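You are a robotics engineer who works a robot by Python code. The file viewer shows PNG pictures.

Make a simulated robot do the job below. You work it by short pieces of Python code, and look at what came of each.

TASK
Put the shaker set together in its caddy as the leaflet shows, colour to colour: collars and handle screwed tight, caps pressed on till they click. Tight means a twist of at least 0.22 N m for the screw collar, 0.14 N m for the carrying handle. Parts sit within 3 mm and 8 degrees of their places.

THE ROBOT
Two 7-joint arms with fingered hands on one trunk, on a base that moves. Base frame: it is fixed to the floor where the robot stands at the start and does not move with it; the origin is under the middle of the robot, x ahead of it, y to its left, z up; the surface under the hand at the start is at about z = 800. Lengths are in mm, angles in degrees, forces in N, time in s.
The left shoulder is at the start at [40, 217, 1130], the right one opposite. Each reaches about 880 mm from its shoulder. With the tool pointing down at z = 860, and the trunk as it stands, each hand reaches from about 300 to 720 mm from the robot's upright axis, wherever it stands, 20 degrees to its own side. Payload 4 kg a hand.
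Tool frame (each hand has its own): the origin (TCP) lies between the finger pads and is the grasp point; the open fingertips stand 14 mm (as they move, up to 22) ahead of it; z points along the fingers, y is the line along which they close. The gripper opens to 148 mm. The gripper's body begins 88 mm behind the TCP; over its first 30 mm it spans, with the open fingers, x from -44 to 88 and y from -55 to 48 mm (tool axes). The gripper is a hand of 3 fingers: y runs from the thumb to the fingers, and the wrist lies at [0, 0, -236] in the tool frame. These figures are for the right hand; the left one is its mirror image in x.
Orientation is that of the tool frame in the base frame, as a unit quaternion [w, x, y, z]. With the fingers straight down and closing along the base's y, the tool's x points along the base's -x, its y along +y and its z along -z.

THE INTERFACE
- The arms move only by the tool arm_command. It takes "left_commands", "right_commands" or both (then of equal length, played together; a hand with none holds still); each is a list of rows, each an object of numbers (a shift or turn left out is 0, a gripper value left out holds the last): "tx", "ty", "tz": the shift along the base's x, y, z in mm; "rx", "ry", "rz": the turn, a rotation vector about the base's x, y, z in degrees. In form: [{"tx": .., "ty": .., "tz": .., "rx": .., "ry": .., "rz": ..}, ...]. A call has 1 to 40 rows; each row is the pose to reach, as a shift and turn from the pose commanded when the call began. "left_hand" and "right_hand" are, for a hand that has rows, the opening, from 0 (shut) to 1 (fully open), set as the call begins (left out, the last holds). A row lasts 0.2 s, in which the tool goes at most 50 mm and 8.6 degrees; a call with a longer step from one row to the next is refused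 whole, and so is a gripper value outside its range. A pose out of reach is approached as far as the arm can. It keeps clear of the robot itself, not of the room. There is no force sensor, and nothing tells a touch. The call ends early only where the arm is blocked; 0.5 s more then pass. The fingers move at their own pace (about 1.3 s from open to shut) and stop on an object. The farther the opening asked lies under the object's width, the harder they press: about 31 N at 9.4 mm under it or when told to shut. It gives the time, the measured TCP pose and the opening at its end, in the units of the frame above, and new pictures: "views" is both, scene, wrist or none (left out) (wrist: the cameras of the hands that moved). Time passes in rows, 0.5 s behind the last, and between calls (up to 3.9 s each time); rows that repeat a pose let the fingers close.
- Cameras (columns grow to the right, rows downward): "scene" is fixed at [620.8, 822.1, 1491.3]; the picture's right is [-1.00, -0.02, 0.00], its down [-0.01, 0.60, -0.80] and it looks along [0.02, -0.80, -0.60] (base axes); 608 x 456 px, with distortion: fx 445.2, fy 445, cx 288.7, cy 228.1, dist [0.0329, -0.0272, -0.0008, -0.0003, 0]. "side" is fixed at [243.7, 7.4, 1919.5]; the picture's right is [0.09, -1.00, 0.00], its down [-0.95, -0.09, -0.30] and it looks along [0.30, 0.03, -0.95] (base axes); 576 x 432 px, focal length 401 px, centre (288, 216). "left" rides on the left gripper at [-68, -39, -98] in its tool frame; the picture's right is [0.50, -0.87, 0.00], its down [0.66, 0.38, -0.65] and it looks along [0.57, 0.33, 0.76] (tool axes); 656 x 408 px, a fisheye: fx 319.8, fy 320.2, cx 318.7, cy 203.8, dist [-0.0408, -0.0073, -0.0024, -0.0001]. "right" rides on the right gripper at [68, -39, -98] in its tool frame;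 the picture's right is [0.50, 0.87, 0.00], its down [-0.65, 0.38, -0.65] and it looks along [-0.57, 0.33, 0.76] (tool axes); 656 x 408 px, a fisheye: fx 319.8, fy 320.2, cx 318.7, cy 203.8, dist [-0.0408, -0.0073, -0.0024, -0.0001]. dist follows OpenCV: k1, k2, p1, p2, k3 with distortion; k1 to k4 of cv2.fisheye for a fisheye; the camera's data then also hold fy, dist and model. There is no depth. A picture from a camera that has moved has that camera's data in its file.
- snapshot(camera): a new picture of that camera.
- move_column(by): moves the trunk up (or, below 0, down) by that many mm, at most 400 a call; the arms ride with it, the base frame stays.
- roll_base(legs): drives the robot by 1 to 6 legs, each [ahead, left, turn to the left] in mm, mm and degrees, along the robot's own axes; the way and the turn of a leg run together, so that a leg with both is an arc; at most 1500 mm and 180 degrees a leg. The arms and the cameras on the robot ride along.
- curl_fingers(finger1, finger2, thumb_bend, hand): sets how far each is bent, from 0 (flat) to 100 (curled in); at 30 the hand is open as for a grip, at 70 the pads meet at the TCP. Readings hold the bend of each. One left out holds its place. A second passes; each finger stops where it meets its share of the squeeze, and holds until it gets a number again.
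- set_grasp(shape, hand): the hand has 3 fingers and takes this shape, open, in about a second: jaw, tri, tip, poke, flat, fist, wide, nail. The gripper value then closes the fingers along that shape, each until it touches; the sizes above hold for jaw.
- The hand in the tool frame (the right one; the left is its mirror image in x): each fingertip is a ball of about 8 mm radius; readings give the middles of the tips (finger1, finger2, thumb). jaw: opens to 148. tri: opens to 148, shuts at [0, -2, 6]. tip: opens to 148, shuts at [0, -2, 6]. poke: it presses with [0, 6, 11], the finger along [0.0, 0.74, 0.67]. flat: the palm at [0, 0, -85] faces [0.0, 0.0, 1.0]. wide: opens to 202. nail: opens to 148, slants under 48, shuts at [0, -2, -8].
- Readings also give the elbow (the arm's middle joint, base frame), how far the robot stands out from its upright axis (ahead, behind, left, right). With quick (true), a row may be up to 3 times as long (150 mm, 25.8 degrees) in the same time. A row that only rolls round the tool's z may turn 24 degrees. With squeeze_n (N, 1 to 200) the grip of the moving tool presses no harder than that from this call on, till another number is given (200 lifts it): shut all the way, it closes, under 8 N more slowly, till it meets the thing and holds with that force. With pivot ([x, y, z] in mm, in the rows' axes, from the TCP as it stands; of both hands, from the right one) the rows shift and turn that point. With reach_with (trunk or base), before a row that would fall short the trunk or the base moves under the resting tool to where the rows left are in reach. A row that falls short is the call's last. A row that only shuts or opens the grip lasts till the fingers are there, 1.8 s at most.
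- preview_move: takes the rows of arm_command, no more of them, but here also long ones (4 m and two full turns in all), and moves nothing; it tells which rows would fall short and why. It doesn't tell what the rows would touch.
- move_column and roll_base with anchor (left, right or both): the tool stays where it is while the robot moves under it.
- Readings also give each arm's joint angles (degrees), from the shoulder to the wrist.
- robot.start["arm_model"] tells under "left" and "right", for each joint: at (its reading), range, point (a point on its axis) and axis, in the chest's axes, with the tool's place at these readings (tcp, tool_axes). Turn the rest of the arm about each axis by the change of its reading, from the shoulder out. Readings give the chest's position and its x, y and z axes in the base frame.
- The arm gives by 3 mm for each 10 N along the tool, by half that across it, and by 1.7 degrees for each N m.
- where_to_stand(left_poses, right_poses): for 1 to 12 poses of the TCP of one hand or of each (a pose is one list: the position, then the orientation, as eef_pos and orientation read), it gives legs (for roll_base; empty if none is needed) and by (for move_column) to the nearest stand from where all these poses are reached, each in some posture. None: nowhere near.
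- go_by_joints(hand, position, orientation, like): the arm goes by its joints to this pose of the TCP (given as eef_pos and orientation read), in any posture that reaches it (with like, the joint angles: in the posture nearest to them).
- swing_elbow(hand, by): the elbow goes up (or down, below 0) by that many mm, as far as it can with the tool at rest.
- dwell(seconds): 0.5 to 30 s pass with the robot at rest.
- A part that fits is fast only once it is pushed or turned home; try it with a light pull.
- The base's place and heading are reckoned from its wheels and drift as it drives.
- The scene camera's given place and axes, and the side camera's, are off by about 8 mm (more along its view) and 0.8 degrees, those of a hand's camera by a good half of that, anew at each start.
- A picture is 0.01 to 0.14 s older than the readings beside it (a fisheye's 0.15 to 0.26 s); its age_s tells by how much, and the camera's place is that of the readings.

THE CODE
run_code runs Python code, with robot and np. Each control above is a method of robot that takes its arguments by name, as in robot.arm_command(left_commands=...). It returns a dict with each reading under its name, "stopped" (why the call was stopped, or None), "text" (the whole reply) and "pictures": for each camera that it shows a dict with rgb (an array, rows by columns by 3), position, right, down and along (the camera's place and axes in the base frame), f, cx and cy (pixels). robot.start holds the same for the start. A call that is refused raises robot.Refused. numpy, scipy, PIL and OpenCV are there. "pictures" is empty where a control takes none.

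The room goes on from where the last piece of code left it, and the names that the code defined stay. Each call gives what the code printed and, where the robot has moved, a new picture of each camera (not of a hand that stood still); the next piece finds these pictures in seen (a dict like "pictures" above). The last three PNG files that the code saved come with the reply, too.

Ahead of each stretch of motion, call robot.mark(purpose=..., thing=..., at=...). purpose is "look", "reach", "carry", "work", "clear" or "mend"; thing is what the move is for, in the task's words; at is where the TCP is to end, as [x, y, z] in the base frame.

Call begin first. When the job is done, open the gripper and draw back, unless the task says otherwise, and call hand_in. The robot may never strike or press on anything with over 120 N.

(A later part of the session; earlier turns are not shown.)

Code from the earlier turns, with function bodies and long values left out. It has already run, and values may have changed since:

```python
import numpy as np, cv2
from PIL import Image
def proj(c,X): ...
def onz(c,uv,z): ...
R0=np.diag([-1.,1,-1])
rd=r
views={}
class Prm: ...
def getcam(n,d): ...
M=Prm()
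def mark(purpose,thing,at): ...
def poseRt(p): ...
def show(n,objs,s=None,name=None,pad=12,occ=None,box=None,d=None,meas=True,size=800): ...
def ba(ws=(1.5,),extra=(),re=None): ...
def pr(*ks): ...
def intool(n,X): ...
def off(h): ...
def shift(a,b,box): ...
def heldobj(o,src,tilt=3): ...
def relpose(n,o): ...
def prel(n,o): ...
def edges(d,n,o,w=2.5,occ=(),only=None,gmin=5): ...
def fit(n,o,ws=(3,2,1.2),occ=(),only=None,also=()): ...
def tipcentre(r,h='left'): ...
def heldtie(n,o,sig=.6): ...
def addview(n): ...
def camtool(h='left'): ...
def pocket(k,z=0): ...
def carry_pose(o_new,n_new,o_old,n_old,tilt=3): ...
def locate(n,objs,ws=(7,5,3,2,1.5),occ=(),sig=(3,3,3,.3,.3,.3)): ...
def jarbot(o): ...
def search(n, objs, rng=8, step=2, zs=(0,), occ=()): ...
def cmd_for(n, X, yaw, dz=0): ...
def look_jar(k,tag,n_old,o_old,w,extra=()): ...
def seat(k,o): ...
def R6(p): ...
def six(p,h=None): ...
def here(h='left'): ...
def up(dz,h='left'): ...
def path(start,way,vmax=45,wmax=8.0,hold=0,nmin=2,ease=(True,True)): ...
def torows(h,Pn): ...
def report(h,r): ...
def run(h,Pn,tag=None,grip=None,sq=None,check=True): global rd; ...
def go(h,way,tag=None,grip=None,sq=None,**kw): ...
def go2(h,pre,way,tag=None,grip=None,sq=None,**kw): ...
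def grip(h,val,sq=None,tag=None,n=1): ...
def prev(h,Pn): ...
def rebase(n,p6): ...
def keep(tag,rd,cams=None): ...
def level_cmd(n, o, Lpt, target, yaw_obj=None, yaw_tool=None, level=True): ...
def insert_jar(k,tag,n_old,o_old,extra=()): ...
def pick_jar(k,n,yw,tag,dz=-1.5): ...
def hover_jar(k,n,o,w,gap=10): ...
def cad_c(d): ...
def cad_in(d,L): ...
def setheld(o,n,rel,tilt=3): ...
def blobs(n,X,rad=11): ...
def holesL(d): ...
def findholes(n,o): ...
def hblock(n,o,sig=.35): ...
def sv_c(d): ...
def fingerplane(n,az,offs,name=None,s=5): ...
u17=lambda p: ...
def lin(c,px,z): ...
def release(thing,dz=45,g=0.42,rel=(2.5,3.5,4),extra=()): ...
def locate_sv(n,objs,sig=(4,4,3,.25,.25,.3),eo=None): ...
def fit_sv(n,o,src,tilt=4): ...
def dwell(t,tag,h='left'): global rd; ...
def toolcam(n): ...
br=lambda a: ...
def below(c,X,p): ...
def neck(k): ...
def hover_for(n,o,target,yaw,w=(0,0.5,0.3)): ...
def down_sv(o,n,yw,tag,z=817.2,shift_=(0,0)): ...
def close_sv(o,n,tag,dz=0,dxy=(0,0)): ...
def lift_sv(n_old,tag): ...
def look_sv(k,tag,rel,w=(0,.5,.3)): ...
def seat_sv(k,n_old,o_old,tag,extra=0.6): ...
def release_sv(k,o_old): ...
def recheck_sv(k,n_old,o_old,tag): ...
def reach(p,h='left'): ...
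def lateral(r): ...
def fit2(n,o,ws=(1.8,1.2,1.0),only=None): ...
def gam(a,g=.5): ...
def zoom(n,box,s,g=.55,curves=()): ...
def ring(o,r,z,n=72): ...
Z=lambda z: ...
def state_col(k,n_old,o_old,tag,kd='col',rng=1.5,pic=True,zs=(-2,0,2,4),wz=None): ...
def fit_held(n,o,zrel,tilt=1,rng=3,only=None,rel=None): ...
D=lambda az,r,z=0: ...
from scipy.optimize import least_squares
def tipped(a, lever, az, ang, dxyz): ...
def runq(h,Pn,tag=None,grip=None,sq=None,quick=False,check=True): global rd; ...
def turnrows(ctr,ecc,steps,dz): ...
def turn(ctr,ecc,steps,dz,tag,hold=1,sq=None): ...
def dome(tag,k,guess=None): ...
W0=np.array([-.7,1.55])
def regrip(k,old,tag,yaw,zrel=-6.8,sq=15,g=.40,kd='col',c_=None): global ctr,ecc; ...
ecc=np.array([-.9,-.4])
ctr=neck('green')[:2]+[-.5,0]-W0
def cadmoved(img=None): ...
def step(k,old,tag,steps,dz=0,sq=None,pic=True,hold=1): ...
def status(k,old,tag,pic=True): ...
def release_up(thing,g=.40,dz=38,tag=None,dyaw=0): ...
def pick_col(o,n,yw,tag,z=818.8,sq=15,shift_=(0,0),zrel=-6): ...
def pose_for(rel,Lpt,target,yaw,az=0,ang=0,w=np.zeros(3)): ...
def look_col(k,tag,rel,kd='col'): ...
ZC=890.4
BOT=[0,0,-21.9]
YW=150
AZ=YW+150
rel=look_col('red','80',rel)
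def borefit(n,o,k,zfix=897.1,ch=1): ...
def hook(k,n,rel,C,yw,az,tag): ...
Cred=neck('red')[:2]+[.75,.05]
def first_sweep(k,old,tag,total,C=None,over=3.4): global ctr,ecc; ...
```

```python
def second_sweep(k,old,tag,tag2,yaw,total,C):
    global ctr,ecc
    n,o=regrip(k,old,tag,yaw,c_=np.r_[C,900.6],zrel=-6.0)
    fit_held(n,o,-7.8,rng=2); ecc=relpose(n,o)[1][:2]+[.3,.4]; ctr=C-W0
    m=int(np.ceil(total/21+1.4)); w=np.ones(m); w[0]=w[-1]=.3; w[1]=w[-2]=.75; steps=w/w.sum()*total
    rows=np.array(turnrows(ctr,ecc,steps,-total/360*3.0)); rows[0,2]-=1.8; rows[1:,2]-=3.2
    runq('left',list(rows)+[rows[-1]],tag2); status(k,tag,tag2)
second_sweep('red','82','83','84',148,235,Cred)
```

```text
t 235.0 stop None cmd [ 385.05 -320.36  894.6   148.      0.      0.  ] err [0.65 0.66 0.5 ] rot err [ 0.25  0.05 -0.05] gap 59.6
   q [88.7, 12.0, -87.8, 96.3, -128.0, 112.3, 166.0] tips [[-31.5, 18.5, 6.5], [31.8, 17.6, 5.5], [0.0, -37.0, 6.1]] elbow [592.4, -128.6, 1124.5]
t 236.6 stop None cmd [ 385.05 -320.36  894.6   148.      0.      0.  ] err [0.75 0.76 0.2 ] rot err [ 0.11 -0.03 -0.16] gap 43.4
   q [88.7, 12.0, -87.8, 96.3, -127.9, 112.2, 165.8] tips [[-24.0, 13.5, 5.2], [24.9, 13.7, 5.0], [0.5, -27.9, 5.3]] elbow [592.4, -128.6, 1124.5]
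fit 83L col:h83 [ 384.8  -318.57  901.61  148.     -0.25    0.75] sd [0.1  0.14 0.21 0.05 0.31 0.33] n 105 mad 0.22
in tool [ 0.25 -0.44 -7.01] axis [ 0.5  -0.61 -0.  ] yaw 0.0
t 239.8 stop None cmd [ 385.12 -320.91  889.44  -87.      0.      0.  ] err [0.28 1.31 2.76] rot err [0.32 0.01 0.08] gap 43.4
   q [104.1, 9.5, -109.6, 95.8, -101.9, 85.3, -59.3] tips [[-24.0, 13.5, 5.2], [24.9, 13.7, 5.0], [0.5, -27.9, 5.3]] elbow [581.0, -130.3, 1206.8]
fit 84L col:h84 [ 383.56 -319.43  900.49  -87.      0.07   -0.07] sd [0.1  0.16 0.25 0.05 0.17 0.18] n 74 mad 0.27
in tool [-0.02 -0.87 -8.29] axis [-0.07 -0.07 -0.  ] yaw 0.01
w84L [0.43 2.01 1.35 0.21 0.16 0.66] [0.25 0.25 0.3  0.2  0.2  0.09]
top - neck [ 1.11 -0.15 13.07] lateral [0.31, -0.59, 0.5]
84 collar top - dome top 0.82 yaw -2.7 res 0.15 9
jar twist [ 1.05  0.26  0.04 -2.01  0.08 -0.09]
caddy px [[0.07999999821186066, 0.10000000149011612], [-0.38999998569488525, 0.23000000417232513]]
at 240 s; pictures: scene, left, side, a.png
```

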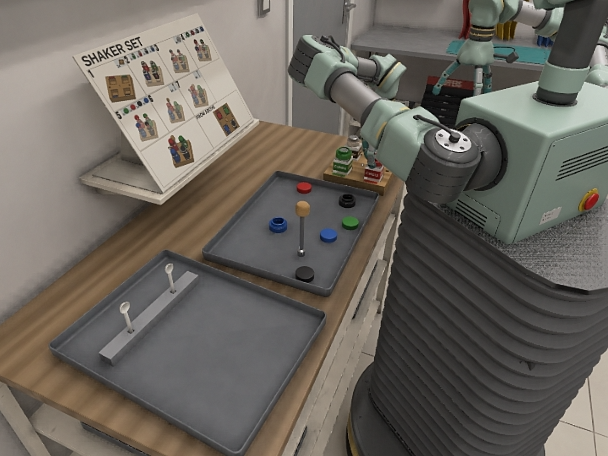

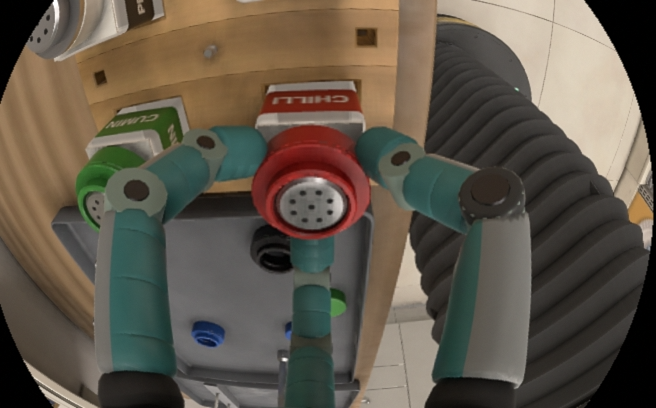

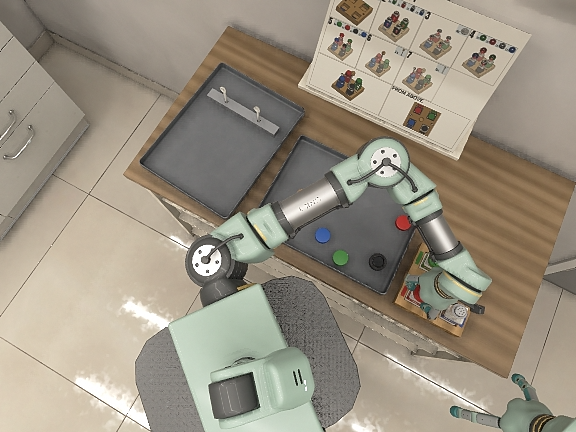

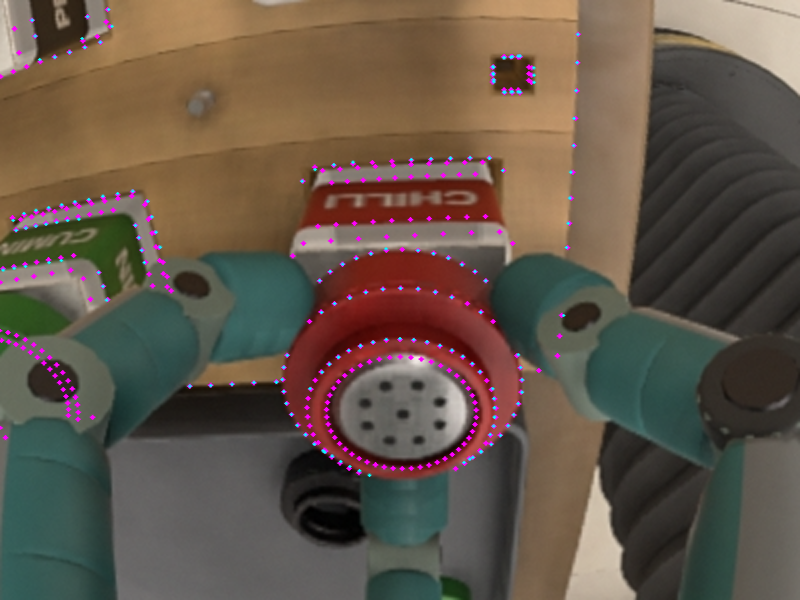

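```python
step('red','84','85',[7,10,8,5],-.2,hold=2)
```

```text
t 241.4 stop None cmd [ 384.84 -320.87  889.24 -117.      0.      0.  ] err [0.16 1.27 2.16] rot err [0.14 0.22 1.01] gap 43.7
   q [105.1, 9.1, -111.1, 95.9, -100.3, 83.5, -88.0] tips [[-21.7, 16.0, 4.1], [24.8, 11.6, 4.6], [0.5, -27.9, 5.3]] elbow [575.9, -129.5, 1218.0]
fit 85L col:h85 [ 384.1  -318.43  899.83 -117.      0.09   -0.  ] sd [0.15 0.11 0.26 0.05 0.18 0.17] n 71 mad 0.27
in tool [-0.13 -1.27 -8.42] axis [ 0.03 -0.2  -0.  ] yaw 0.01
w85L [ 0.35  1.85  0.93 -0.12  0.23  0.9 ] [0.2  0.21 0.34 0.15 0.18 0.07]
top - neck [ 0.43  0.29 12.58] lateral [-3.01, -2.35, 0.5]
85 collar top - dome top 0.91 yaw -3.6 res 0.18 9
jar twist [ 0.64  0.17  0.04 -2.68 -0.14 -0.16]
caddy px [[-0.6000000238418579, -0.3199999928474426], [-0.6499999761581421, -0.07999999821186066]]
at 241 s; pictures: scene, left, side, a.png
```

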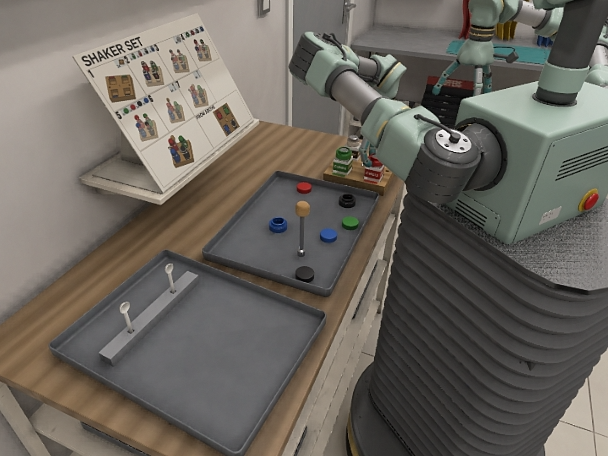

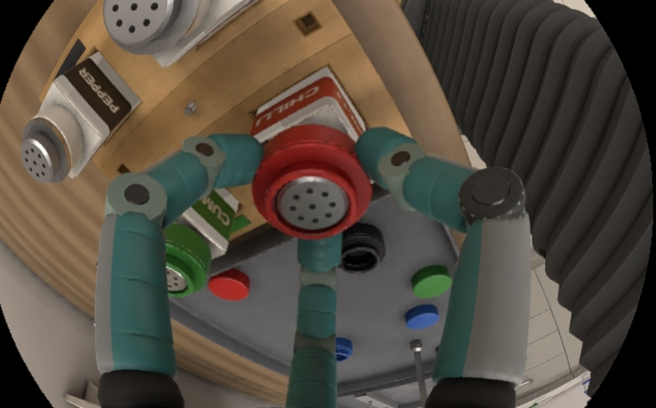

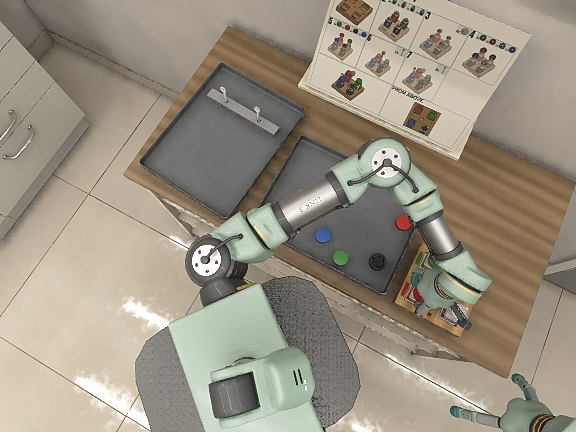

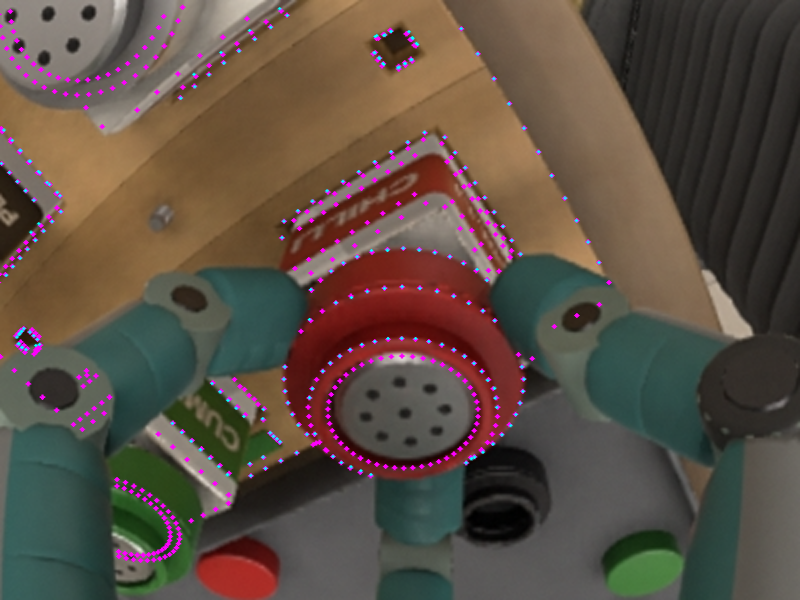

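```python
M.add('col:Pred',np.r_[Cred,899.3,0,0,0],[1,1,1,.05,.2,.2])
release_up('red collar',g=.39,dz=40,dyaw=15)
cb=M.v['col:black'][:2]; a=here()
way=[(a[0]+22,a[1]+26,938,-55),(cb[0]-22,cb[1]-26,925,0),(cb[0]-2,cb[1]-2,885,28),(*cb,858,37.3)]
Pn=path(here(),way,hold=1,wmax=8.3)
for p in Pn: print(p[:4].round(0),end=';')
mark('reach','black collar',(*cb,819.5))
run('left',Pn,'86')
n='86L'; L=['col:black','cap:green','col:Pred','col:Pgreen']; M.v['w'+n][:3]=[0,1.5,0]
search(n,L[:2],5,1); locate(n,L[:2],ws=(3,2,1.5)); prel(n,'col:black')
show(n,L,box=(0,0,656,408),s=2,name='a.png')
```

```text
t 244.1 stop None cmd [ 384.84 -320.87  929.24 -102.      0.      0.  ] err [1.16 1.57 0.06] rot err [ 0.11  0.23 -0.02] gap 58.7
   q [108.6, 9.7, -108.7, 95.7, -98.1, 87.3, -76.6] tips [[-31.7, 18.7, 6.0], [32.8, 17.9, 5.1], [-0.1, -36.3, 5.3]] elbow [575.9, -123.5, 1238.8]
[ 386. -320.  930.  -99.];[ 389. -316.  933.  -90.];[ 393. -312.  935.  -82.];[ 397. -307.  937.  -74.];[ 401. -302.  938.  -66.];[ 406. -296.  938.  -57.];[ 410. -290.  938.  -49.];[ 416. -283.  937.  -41.];[ 422. -275.  936.  -32.];[ 428. -267.  934.  -24.];[ 434. -259.  931.  -16.];[ 440. -251.  928.   -7.];[ 447. -243.  925.    1.];[ 453. -235.  917.    9.];[ 460. -227.  905.   17.];[ 465. -221.  890.   26.];[ 467. -218.  869.   34.];[ 468. -218.  858.   37.];[ 468. -218.  858.   37.];t 248.4 stop None cmd [ 467.91 -217.8   858.     37.3     0.      0.  ] err [0.59 1.3  1.6 ] rot err [-0.22  0.29  0.15] gap 58.7
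   q [96.8, 31.3, -105.0, 118.3, -117.7, 91.8, 66.8] tips [[-31.7, 18.7, 6.0], [32.8, 17.9, 5.1], [-0.1, -36.3, 5.3]] elbow [677.5, -37.4, 1158.3]
w86L [-0.66  1.68 -0.16  0.29  0.2   0.06] [0.24 0.16 0.32 0.18 0.25 0.13]
in tool [ 0.51 -1.94 32.72] axis [-0.02  0.37 -0.  ] yaw -37.36
at 248 s; pictures: scene, left, side, a.png
```

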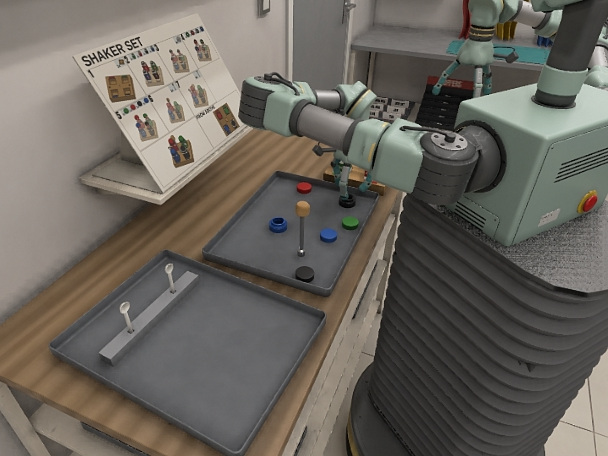

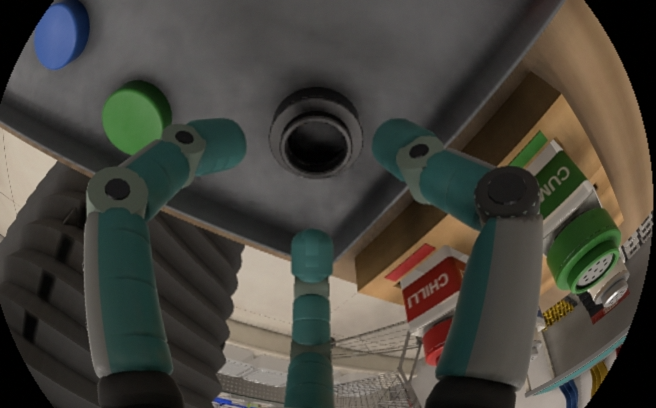

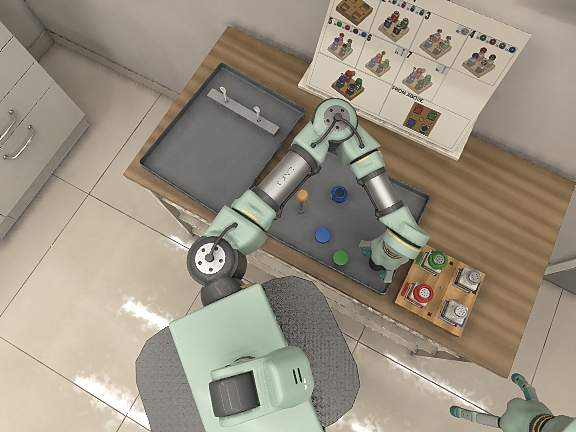

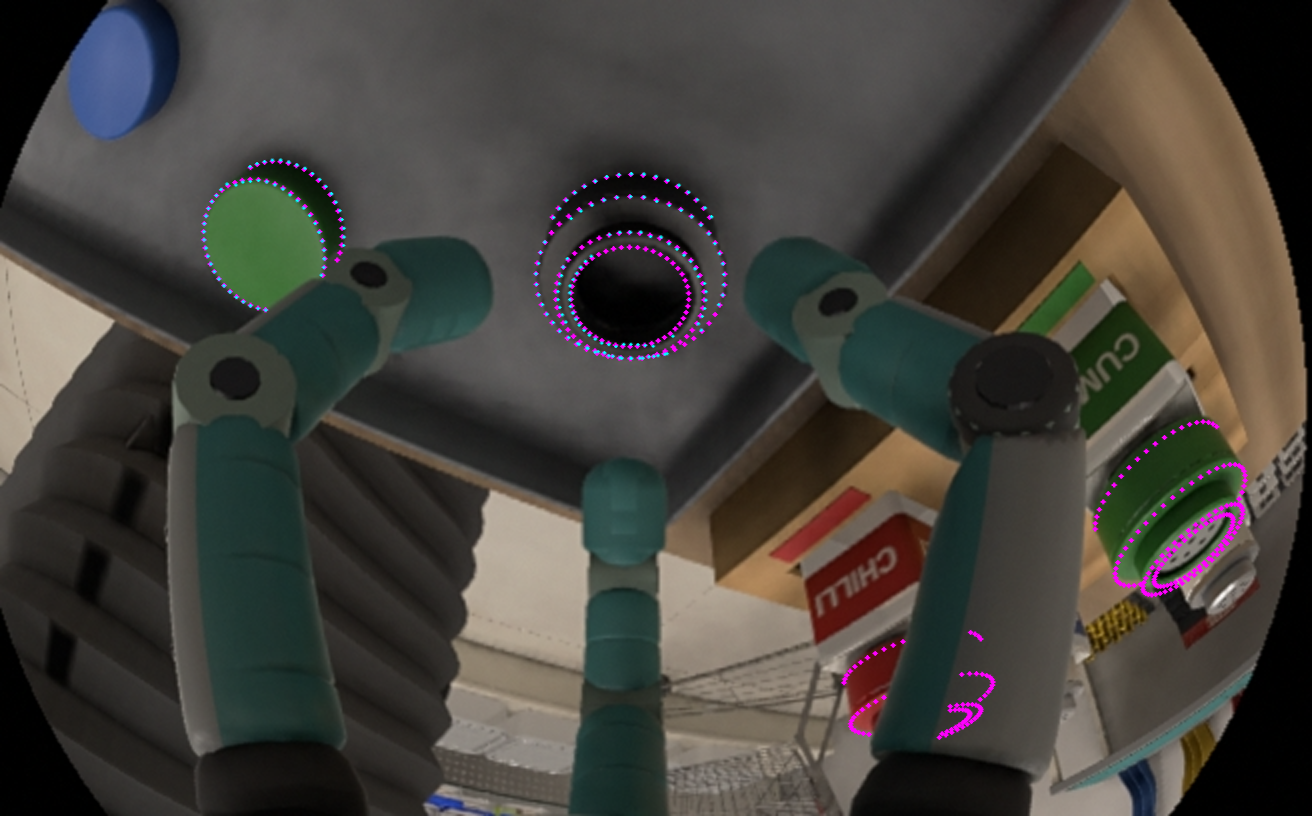

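```python
pick_col('col:black','86L',37.3,'87',zrel=-7)
```

```text
t 249.8 stop None cmd [ 468.57 -219.48  818.8    37.3     0.      0.  ] err [ 2.23  0.08 -1.1 ] rot err [-0.15  0.07 -0.1 ] gap 58.7
   q [92.3, 30.7, -107.0, 116.8, -121.8, 89.0, 68.1] tips [[-31.7, 18.7, 6.0], [32.8, 17.9, 5.1], [-0.1, -36.3, 5.3]] elbow [677.3, -39.3, 1131.8]
t 251.2 stop None cmd [ 468.57 -219.48  818.8    37.3     0.      0.  ] err [ 2.03 -0.12 -1.3 ] rot err [-0.15  0.07 -0.1 ] gap 41.0
   q [92.3, 30.7, -107.0, 116.7, -121.8, 89.0, 68.1] tips [[-23.7, 14.2, 5.1], [25.5, 14.8, 6.6], [-0.5, -26.2, 5.2]] elbow [677.3, -39.3, 1131.8]
fit 87L col:h87 [ 467.7  -217.82  826.94   37.36    0.24    0.44] sd [0.18 0.08 0.23 0.05 0.39 0.31] n 89 mad 0.34
in tool [ 0.17  0.16 -7.09] axis [-0.22 -0.1  -0.  ] yaw 0.0
(array([1.06, 1.56]), np.float64(27.799679457847557), np.float64(5.633333333333333))
at 251 s; pictures: scene, left, side, a.png
```

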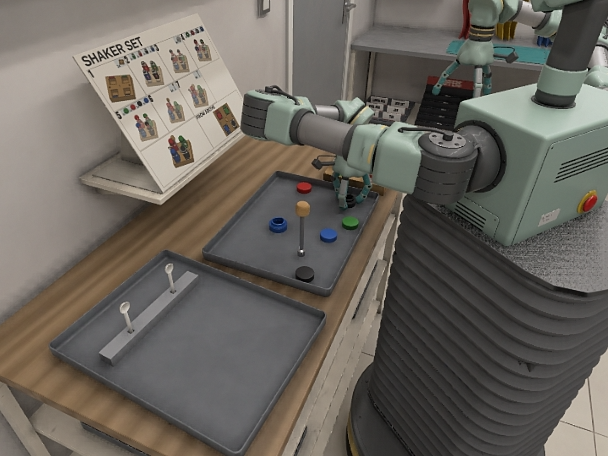

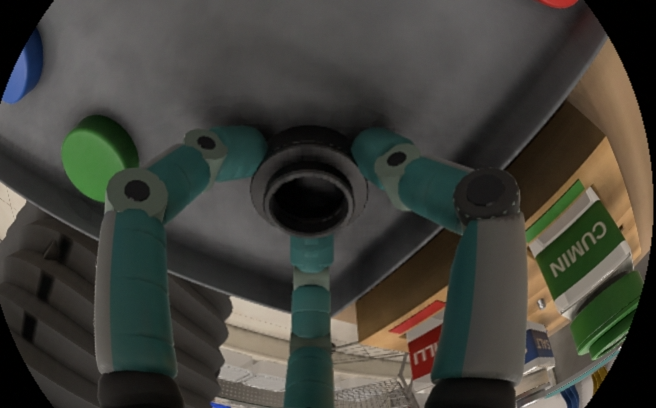

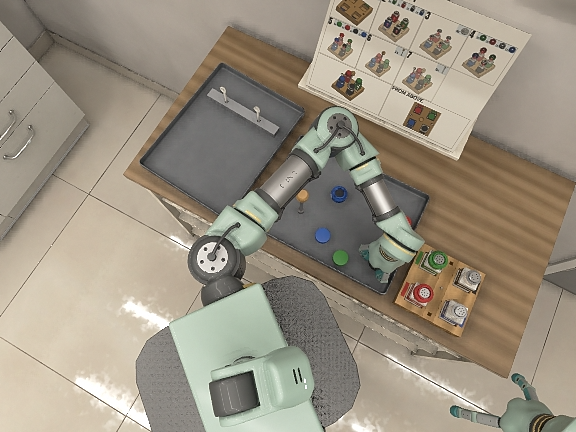

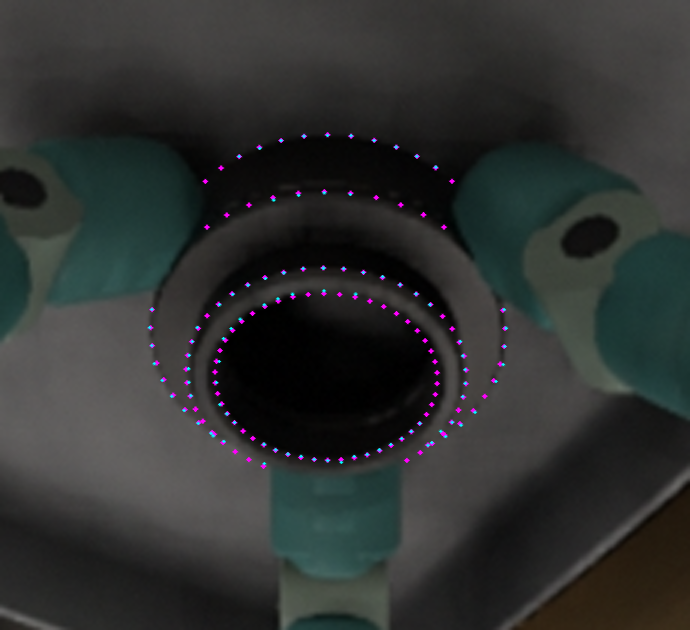

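```python
rel=relpose('87L','col:h87'); YW=160; AZ=YW+150
hv=pose_for(rel,BOT,np.r_[neck('black')[:2]+D(AZ,1.5)[:2],ZC+8],YW,AZ,7,np.r_[W0,0]); print(hv); a=here()
way=[(a[0],a[1]-1,865,46),(a[0]-3,a[1]-25,930,68),(452,-340,942,112,hv[4]*.3,hv[5]*.3),np.r_[hv[0]+2,hv[1]+7,hv[2]+17,YW-8,hv[4:]],hv]
Pn=path(here(),way,vmax=40,hold=2,wmax=8.2)
for p in Pn: print(p[:4].round(0),end=';')
mark('carry','black collar',hv-Z(16))
run('left',Pn,'88')
rel=look_col('black','88',rel); sblk=borefit('88L','col:h88','black',ch=0)
```

```text
[ 437.34 -448.37  913.13  160.      5.53    4.67]
[ 469. -220.  834.   40.];[ 469. -221.  870.   47.];[ 468. -227.  901.   55.];[ 466. -237.  923.   63.];[ 465. -249.  932.   71.];[ 463. -263.  935.   79.];[ 461. -279.  938.   87.];[ 458. -298.  940.   94.];[ 455. -317.  941.  102.];[ 453. -336.  942.  110.];[ 450. -355.  942.  118.];[ 448. -378.  941.  126.];[ 445. -401.  939.  133.];[ 443. -421.  936.  141.];[ 440. -437.  932.  149.];[ 438. -446.  921.  157.];[ 437. -448.  913.  160.];[ 437. -448.  913.  160.];[ 437. -448.  913.  160.];t 255.9 stop None cmd [ 437.34 -448.37  913.13  160.      5.53    4.67] err [-1.44 -0.43  0.77] rot err [ 0.14 -0.18 -0.34] gap 41.1
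   q [94.3, -8.1, -97.4, 33.1, -113.4, 114.5, 133.4] tips [[-23.7, 14.2, 5.1], [24.9, 12.9, 5.2], [-0.5, -26.2, 5.2]] elbow [479.8, -184.9, 1148.2]
fit 88L col:h88 [ 437.42 -448.16  920.4   160.19    5.5     4.57] sd [0.11 0.13 0.24 0.05 0.35 0.35] n 93 mad 0.18
in tool [ 0.44  0.56 -6.91] axis [-0.12  0.01 -0.  ] yaw 0.2
w88L [-1.59  1.   -0.08  0.11 -0.07 -0.24] [0.21 0.26 0.28 0.17 0.14 0.07]
bottom - neck [ 0.16 -2.07 11.59] tilt [5.62 4.48] jar now [-0.02  0.01 -0.01 -0.65 -0.03 -0.08] sieve [ 0.46 -0.48 10.36]
88L sieve-neck [1.12 0.55] r 19.73 [126.  -2.  39.  25.  17.]
at 256 s; pictures: scene, left, side, a.png, b.png
```

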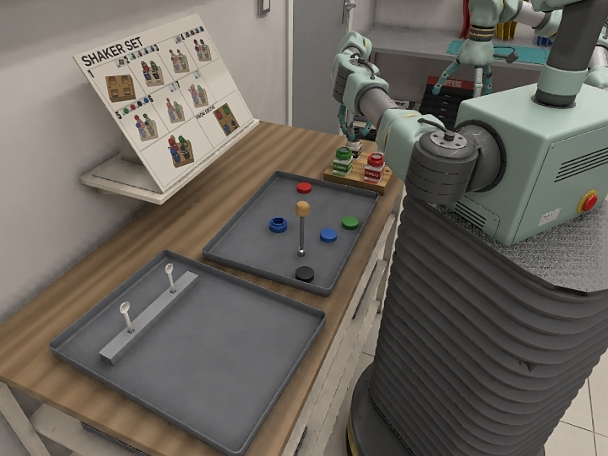

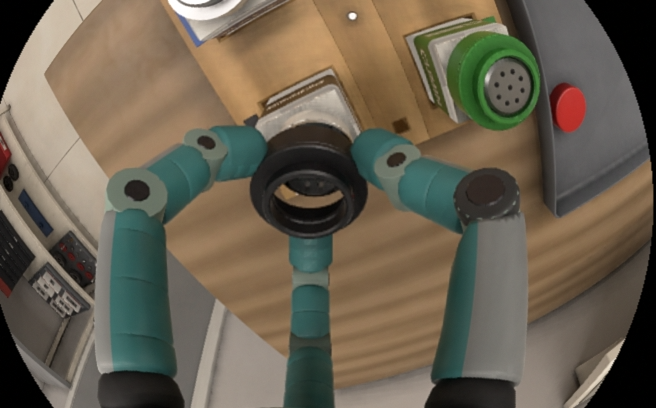

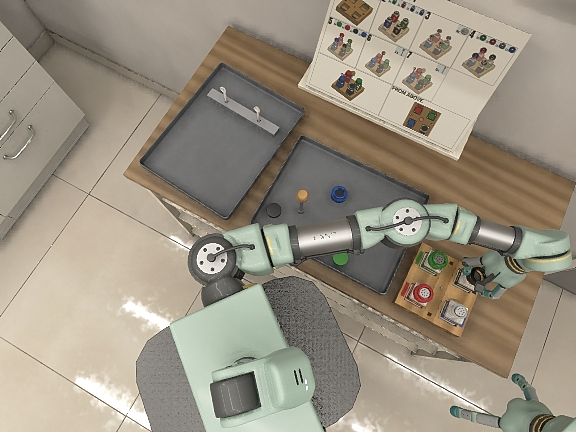

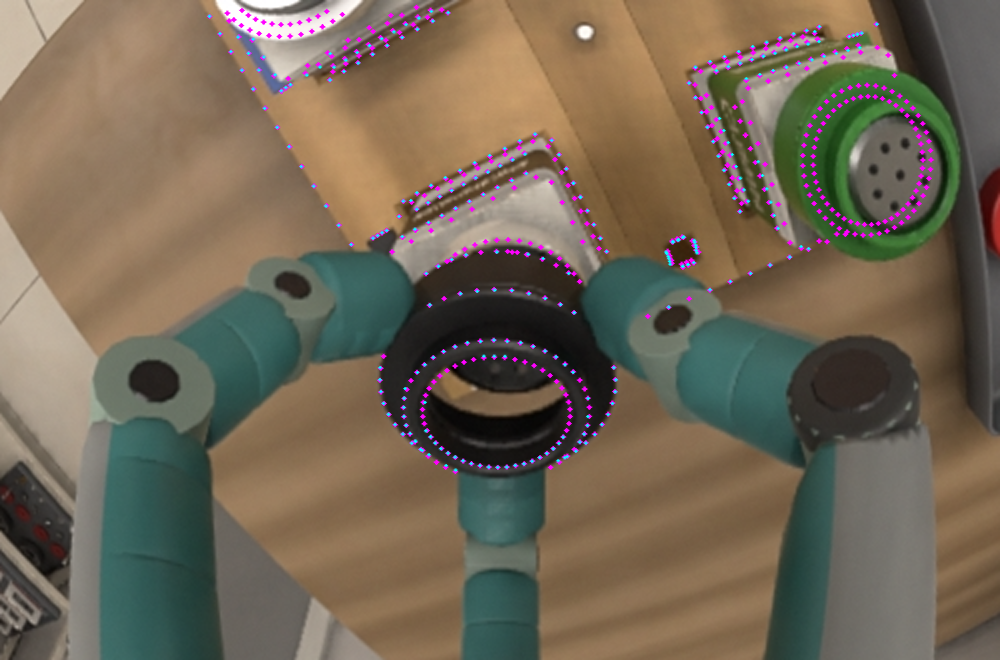

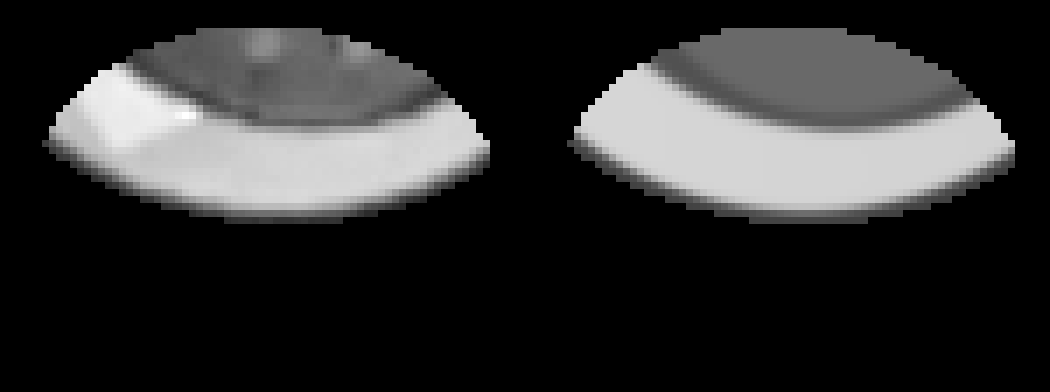

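```python
Cblk=neck('black')[:2]+[.8,.3]
ez=hook('black','88L',rel,Cblk,YW,AZ,'89')
state_col('black','88L','col:h88','89',zs=(-2,-1,0,1,2))
```

```text
t 258.0 stop None cmd [ 436.82 -444.54  898.97  160.      0.      0.  ] err [-1.72  3.34  2.43] rot err [-0.09  0.13  0.19] gap 41.2
   q [93.5, -0.9, -95.0, 53.0, -117.9, 106.1, 150.5] tips [[-23.7, 14.2, 5.1], [24.9, 12.9, 5.2], [-0.5, -26.2, 5.2]] elbow [521.8, -172.6, 1146.2]
fit 89L col:h89 [ 435.3  -443.85  908.75  160.17   -1.14   -0.22] sd [0.1  0.12 0.2  0.05 0.32 0.32] n 103 mad 0.16
in tool [ 0.18  0.25 -7.35] axis [-0.58 -1.12 -0.  ] yaw 0.42
fit 89L col:h89 [ 435.3  -443.85  908.75  160.17   -1.14   -0.22] sd [0.1  0.12 0.2  0.05 0.32 0.32] n 103 mad 0.16
in tool [ 0.18  0.25 -7.35] axis [-0.58 -1.12 -0.  ] yaw 0.42
w89L [-1.55  2.26  1.64  0.43 -0.04  0.09] [0.22 0.23 0.28 0.18 0.17 0.09]
top - neck [ 0.7   1.88 21.42] bottom [ 0.77  1.57 -0.44] tilt [-0.81 -0.19] tips (array([0.27, 1.1 ]), np.float64(27.3126282804565), np.float64(5.166666666666667)) lateral [-0.45, -1.28, -0.5]
at 258 s; pictures: scene, left, side, a.png
```

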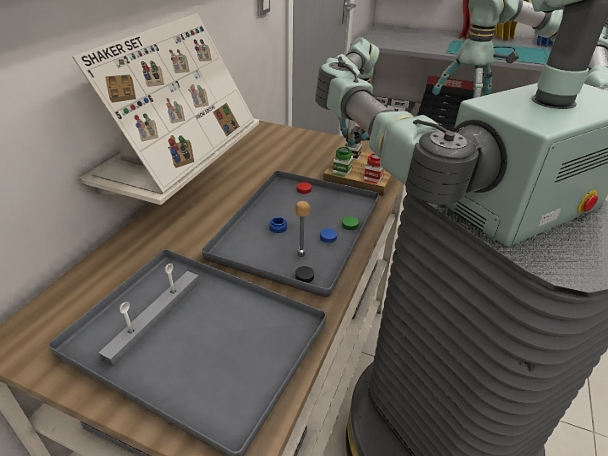

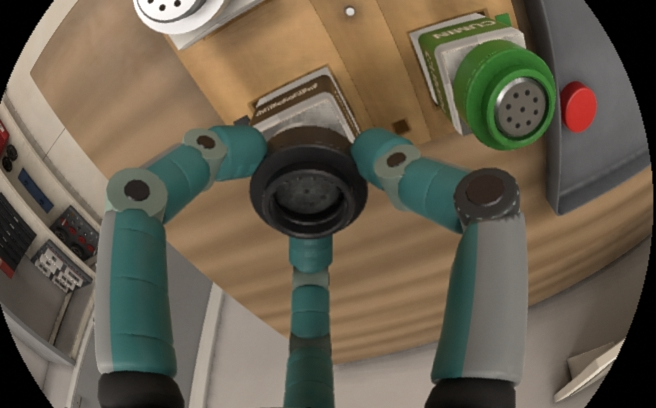

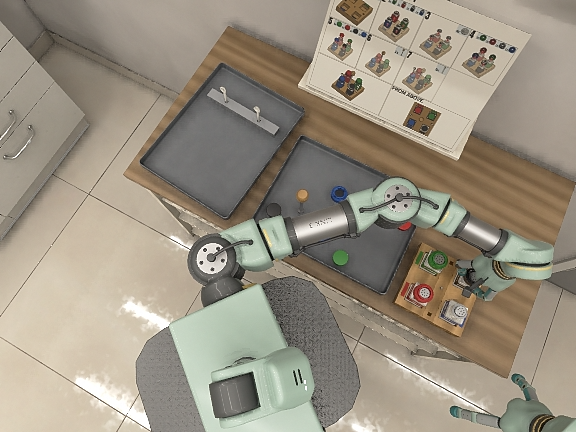

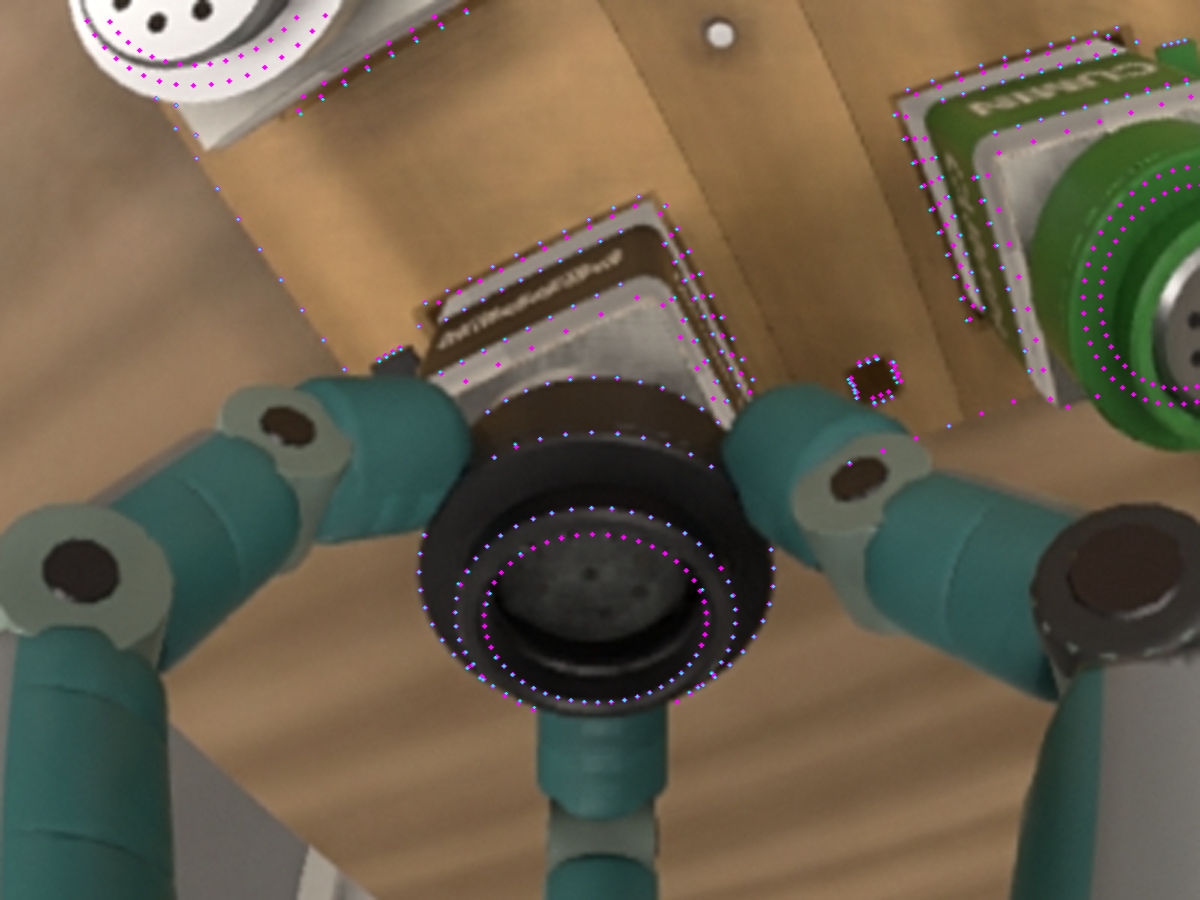

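```python
Cblk=neck('black')[:2]+[.4,.4]
first_sweep('black','89','90',318,C=Cblk)
status('black','89','90')
```

```text
max step 21.05960264900662 dz -7.55804191226107
t 262.3 stop None cmd [ 435.28 -445.43  890.41 -158.      0.      0.  ] err [-0.68  0.83  2.79] rot err [-0.22 -0.04  0.01] gap 42.2
   q [99.7, -3.0, -112.3, 52.7, -96.3, 93.2, -163.8] tips [[-23.7, 14.2, 5.1], [24.4, 14.4, 4.7], [-0.5, -26.2, 5.2]] elbow [510.2, -175.0, 1175.9]
fit 90L col:h90 [ 434.25 -443.55  901.43 -158.      0.     -0.02] sd [0.16 0.07 0.23 0.05 0.17 0.17] n 77 mad 0.18
in tool [ 0.37  0.49 -8.23] axis [ 0.17 -0.39 -0.  ] yaw 0.0
w90L [-0.5   2.42  1.86 -0.06  0.04  0.89] [0.29 0.22 0.33 0.17 0.2  0.1 ]
top - neck [ 0.68  1.21 13.97] lateral [-0.45, 0.27, -0.5]
90 collar top - dome top 3.62 yaw 13.8 res 0.13 9
jar twist [-0.02  0.01 -0.01 -0.48 -0.06 -0.14]
caddy px [[-0.029999999329447746, -0.0], [-0.4699999988079071, 0.3400000035762787]]
at 262 s; pictures: scene, left, side, a.png
```

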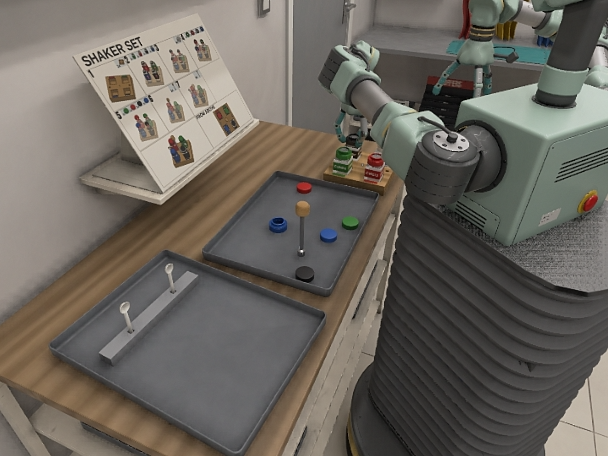

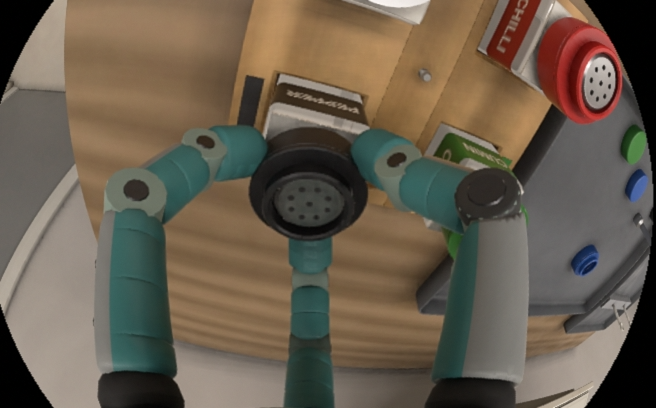

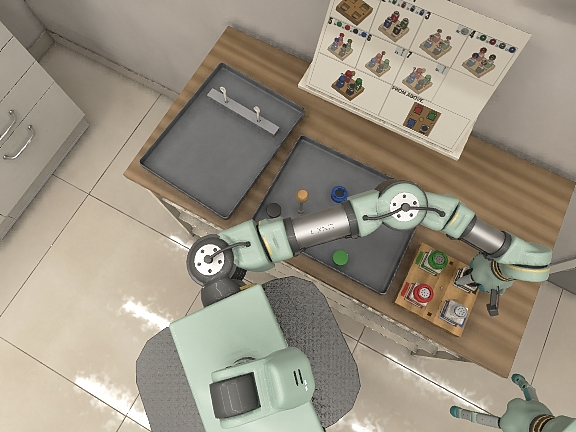

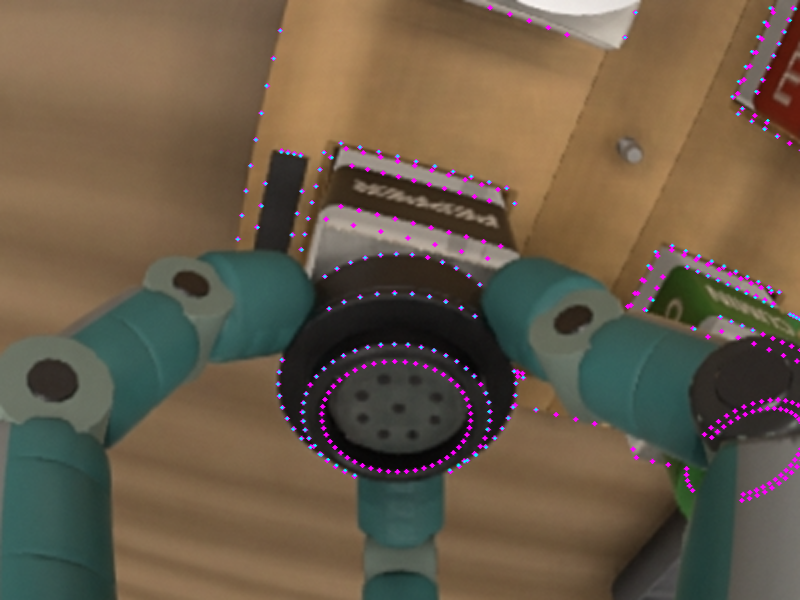

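```python
def second_sweep(k,old,tag,tag2,yaw,total,C):
    global ctr,ecc
    n,o=regrip(k,old,tag,yaw,c_=np.r_[C,900.6],zrel=-6.0)
    fit_held(n,o,-7.8,rng=2); ecc=relpose(n,o)[1][:2]+[.3,.4]; ctr=C-W0
    tail=[14,10,8,5]; tot=total-sum(tail); m=int(np.ceil(tot/21+.95)); w=np.ones(m); w[0]=.3; w[1]=.75; steps=np.r_[w/w.sum()*tot,tail]
    rows=np.array(turnrows(ctr,ecc,steps,-total/360*3.0)); rows[0,2]-=1.8; rows[1:,2]-=3.2
    runq('left',list(rows)+[rows[-1]]*2,tag2); status(k,tag,tag2)
second_sweep('black','90','91','92',168,269,Cblk)
```

```text
t 267.1 stop None cmd [ 435.75 -445.67  894.6   168.      0.      0.  ] err [1.35 1.07 0.4 ] rot err [ 0.1  -0.13  0.07] gap 60.3
   q [92.8, -1.6, -95.7, 51.6, -117.6, 105.4, 158.2] tips [[-33.1, 18.4, 5.5], [32.2, 17.6, 6.1], [0.6, -38.6, 5.8]] elbow [516.7, -173.5, 1146.2]
t 268.7 stop None cmd [ 435.75 -445.67  894.6   168.      0.      0.  ] err [1.35 0.97 0.  ] rot err [ 0.1  -0.13  0.07] gap 42.8
   q [92.8, -1.6, -95.7, 51.6, -117.6, 105.4, 158.2] tips [[-23.5, 14.0, 4.9], [24.4, 13.2, 5.2], [0.1, -27.4, 4.8]] elbow [516.7, -173.5, 1146.2]
fit 91L col:h91 [ 434.97 -443.26  901.8   168.     -1.21    0.24] sd [0.12 0.11 0.2  0.05 0.32 0.31] n 99 mad 0.15
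in tool [-0.25 -0.83 -7.2 ] axis [-0.02 -1.23 -0.  ] yaw 0.01
t 273.0 stop None cmd [ 436.16 -445.8   889.16 -101.      0.      0.  ] err [-0.06 -0.3   1.54] rot err [-0.07  0.09  0.61] gap 42.9
   q [98.6, -3.3, -111.2, 51.1, -97.7, 94.2, -107.4] tips [[-23.6, 14.8, 5.1], [26.2, 11.3, 4.7], [0.1, -27.4, 4.8]] elbow [507.9, -173.5, 1173.8]
fit 92L col:h92 [ 434.71 -443.59  898.41 -101.     -0.07    0.01] sd [0.13 0.13 0.24 0.05 0.17 0.17] n 71 mad 0.19
in tool [ 0.5  -0.86 -7.71] axis [ 0.06 -0.01 -0.  ] yaw 0.01
w92L [-1.16  1.37  2.41 -0.25 -0.16  0.62] [0.22 0.16 0.26 0.13 0.16 0.07]
top - neck [-0.43  0.78 12.74] lateral [-1.02, -3.31, 0.1]
92 collar top - dome top 1.07 yaw 11.4 res 0.84 9
jar twist [ 0.19  0.41  0.03 -2.63 -0.25  0.12]
caddy px [[0.009999999776482582, -0.009999999776482582], [-0.44999998807907104, 0.3400000035762787]]
at 273 s; pictures: scene, left, side, a.png
```

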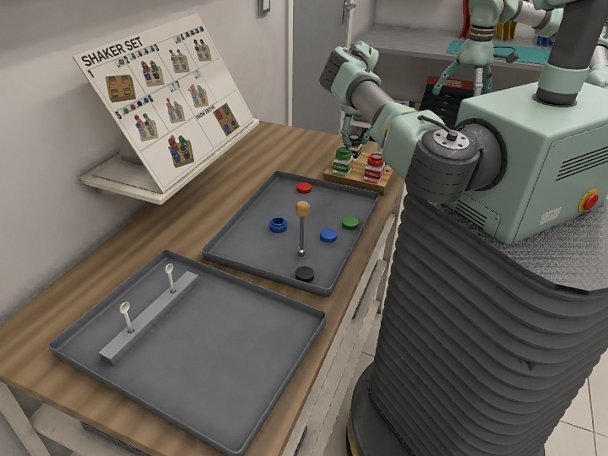

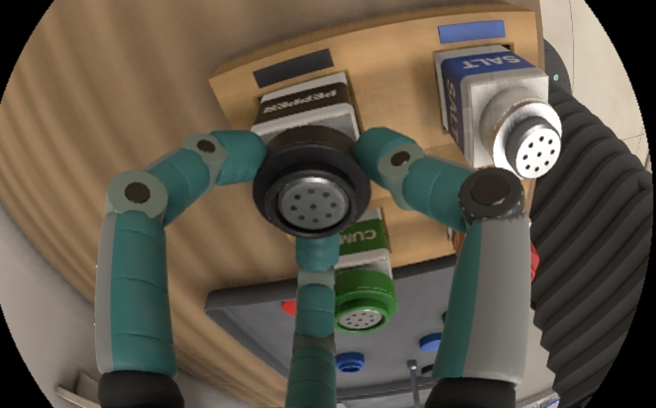

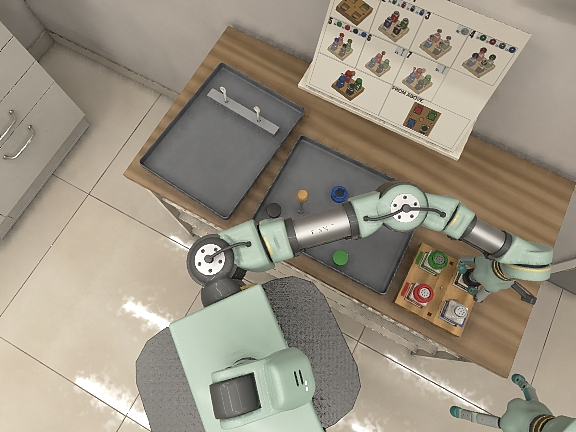

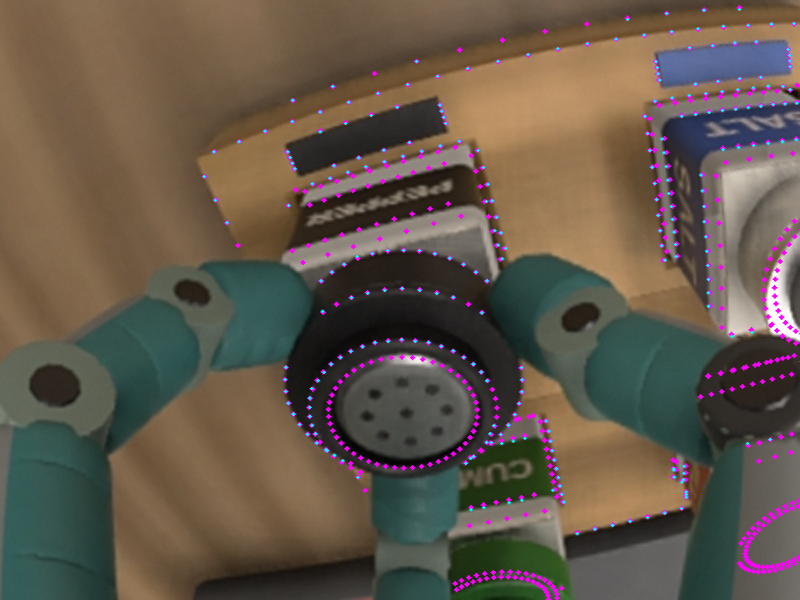

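```python
step('black','92','93',[5,5],0,hold=2)
```

```text
t 273.9 stop None cmd [ 436.13 -445.87  889.16 -111.      0.      0.  ] err [-0.43 -0.13  1.54] rot err [ 0.06 -0.09  1.46] gap 42.9
   q [98.7, -3.5, -111.5, 51.0, -97.3, 94.1, -116.7] tips [[-23.6, 14.8, 5.1], [26.2, 11.3, 4.7], [0.1, -27.4, 4.8]] elbow [509.1, -175.0, 1174.1]
fit 93L col:h93 [ 434.31 -443.77  898.34 -111.     -0.05   -0.07] sd [0.15 0.11 0.25 0.05 0.18 0.17] n 74 mad 0.23
in tool [ 0.42 -0.84 -7.64] axis [-0.15  0.15 -0.  ] yaw 0.0
w93L [-1.41  1.41  1.91 -0.24  0.04  2.24] [0.2  0.14 0.25 0.12 0.15 0.07]
top - neck [-0.57  0.76 12.17] lateral [-1.02, -3.31, 0.1]
93 collar top - dome top 1.16 yaw 11.0 res 0.72 10
jar twist [-0.45  0.43  0.01 -2.85 -0.28 -0.16]
caddy px [[0.009999999776482582, -0.009999999776482582], [-0.4399999976158142, 0.3400000035762787]]
at 274 s; pictures: scene, left, side, a.png
```

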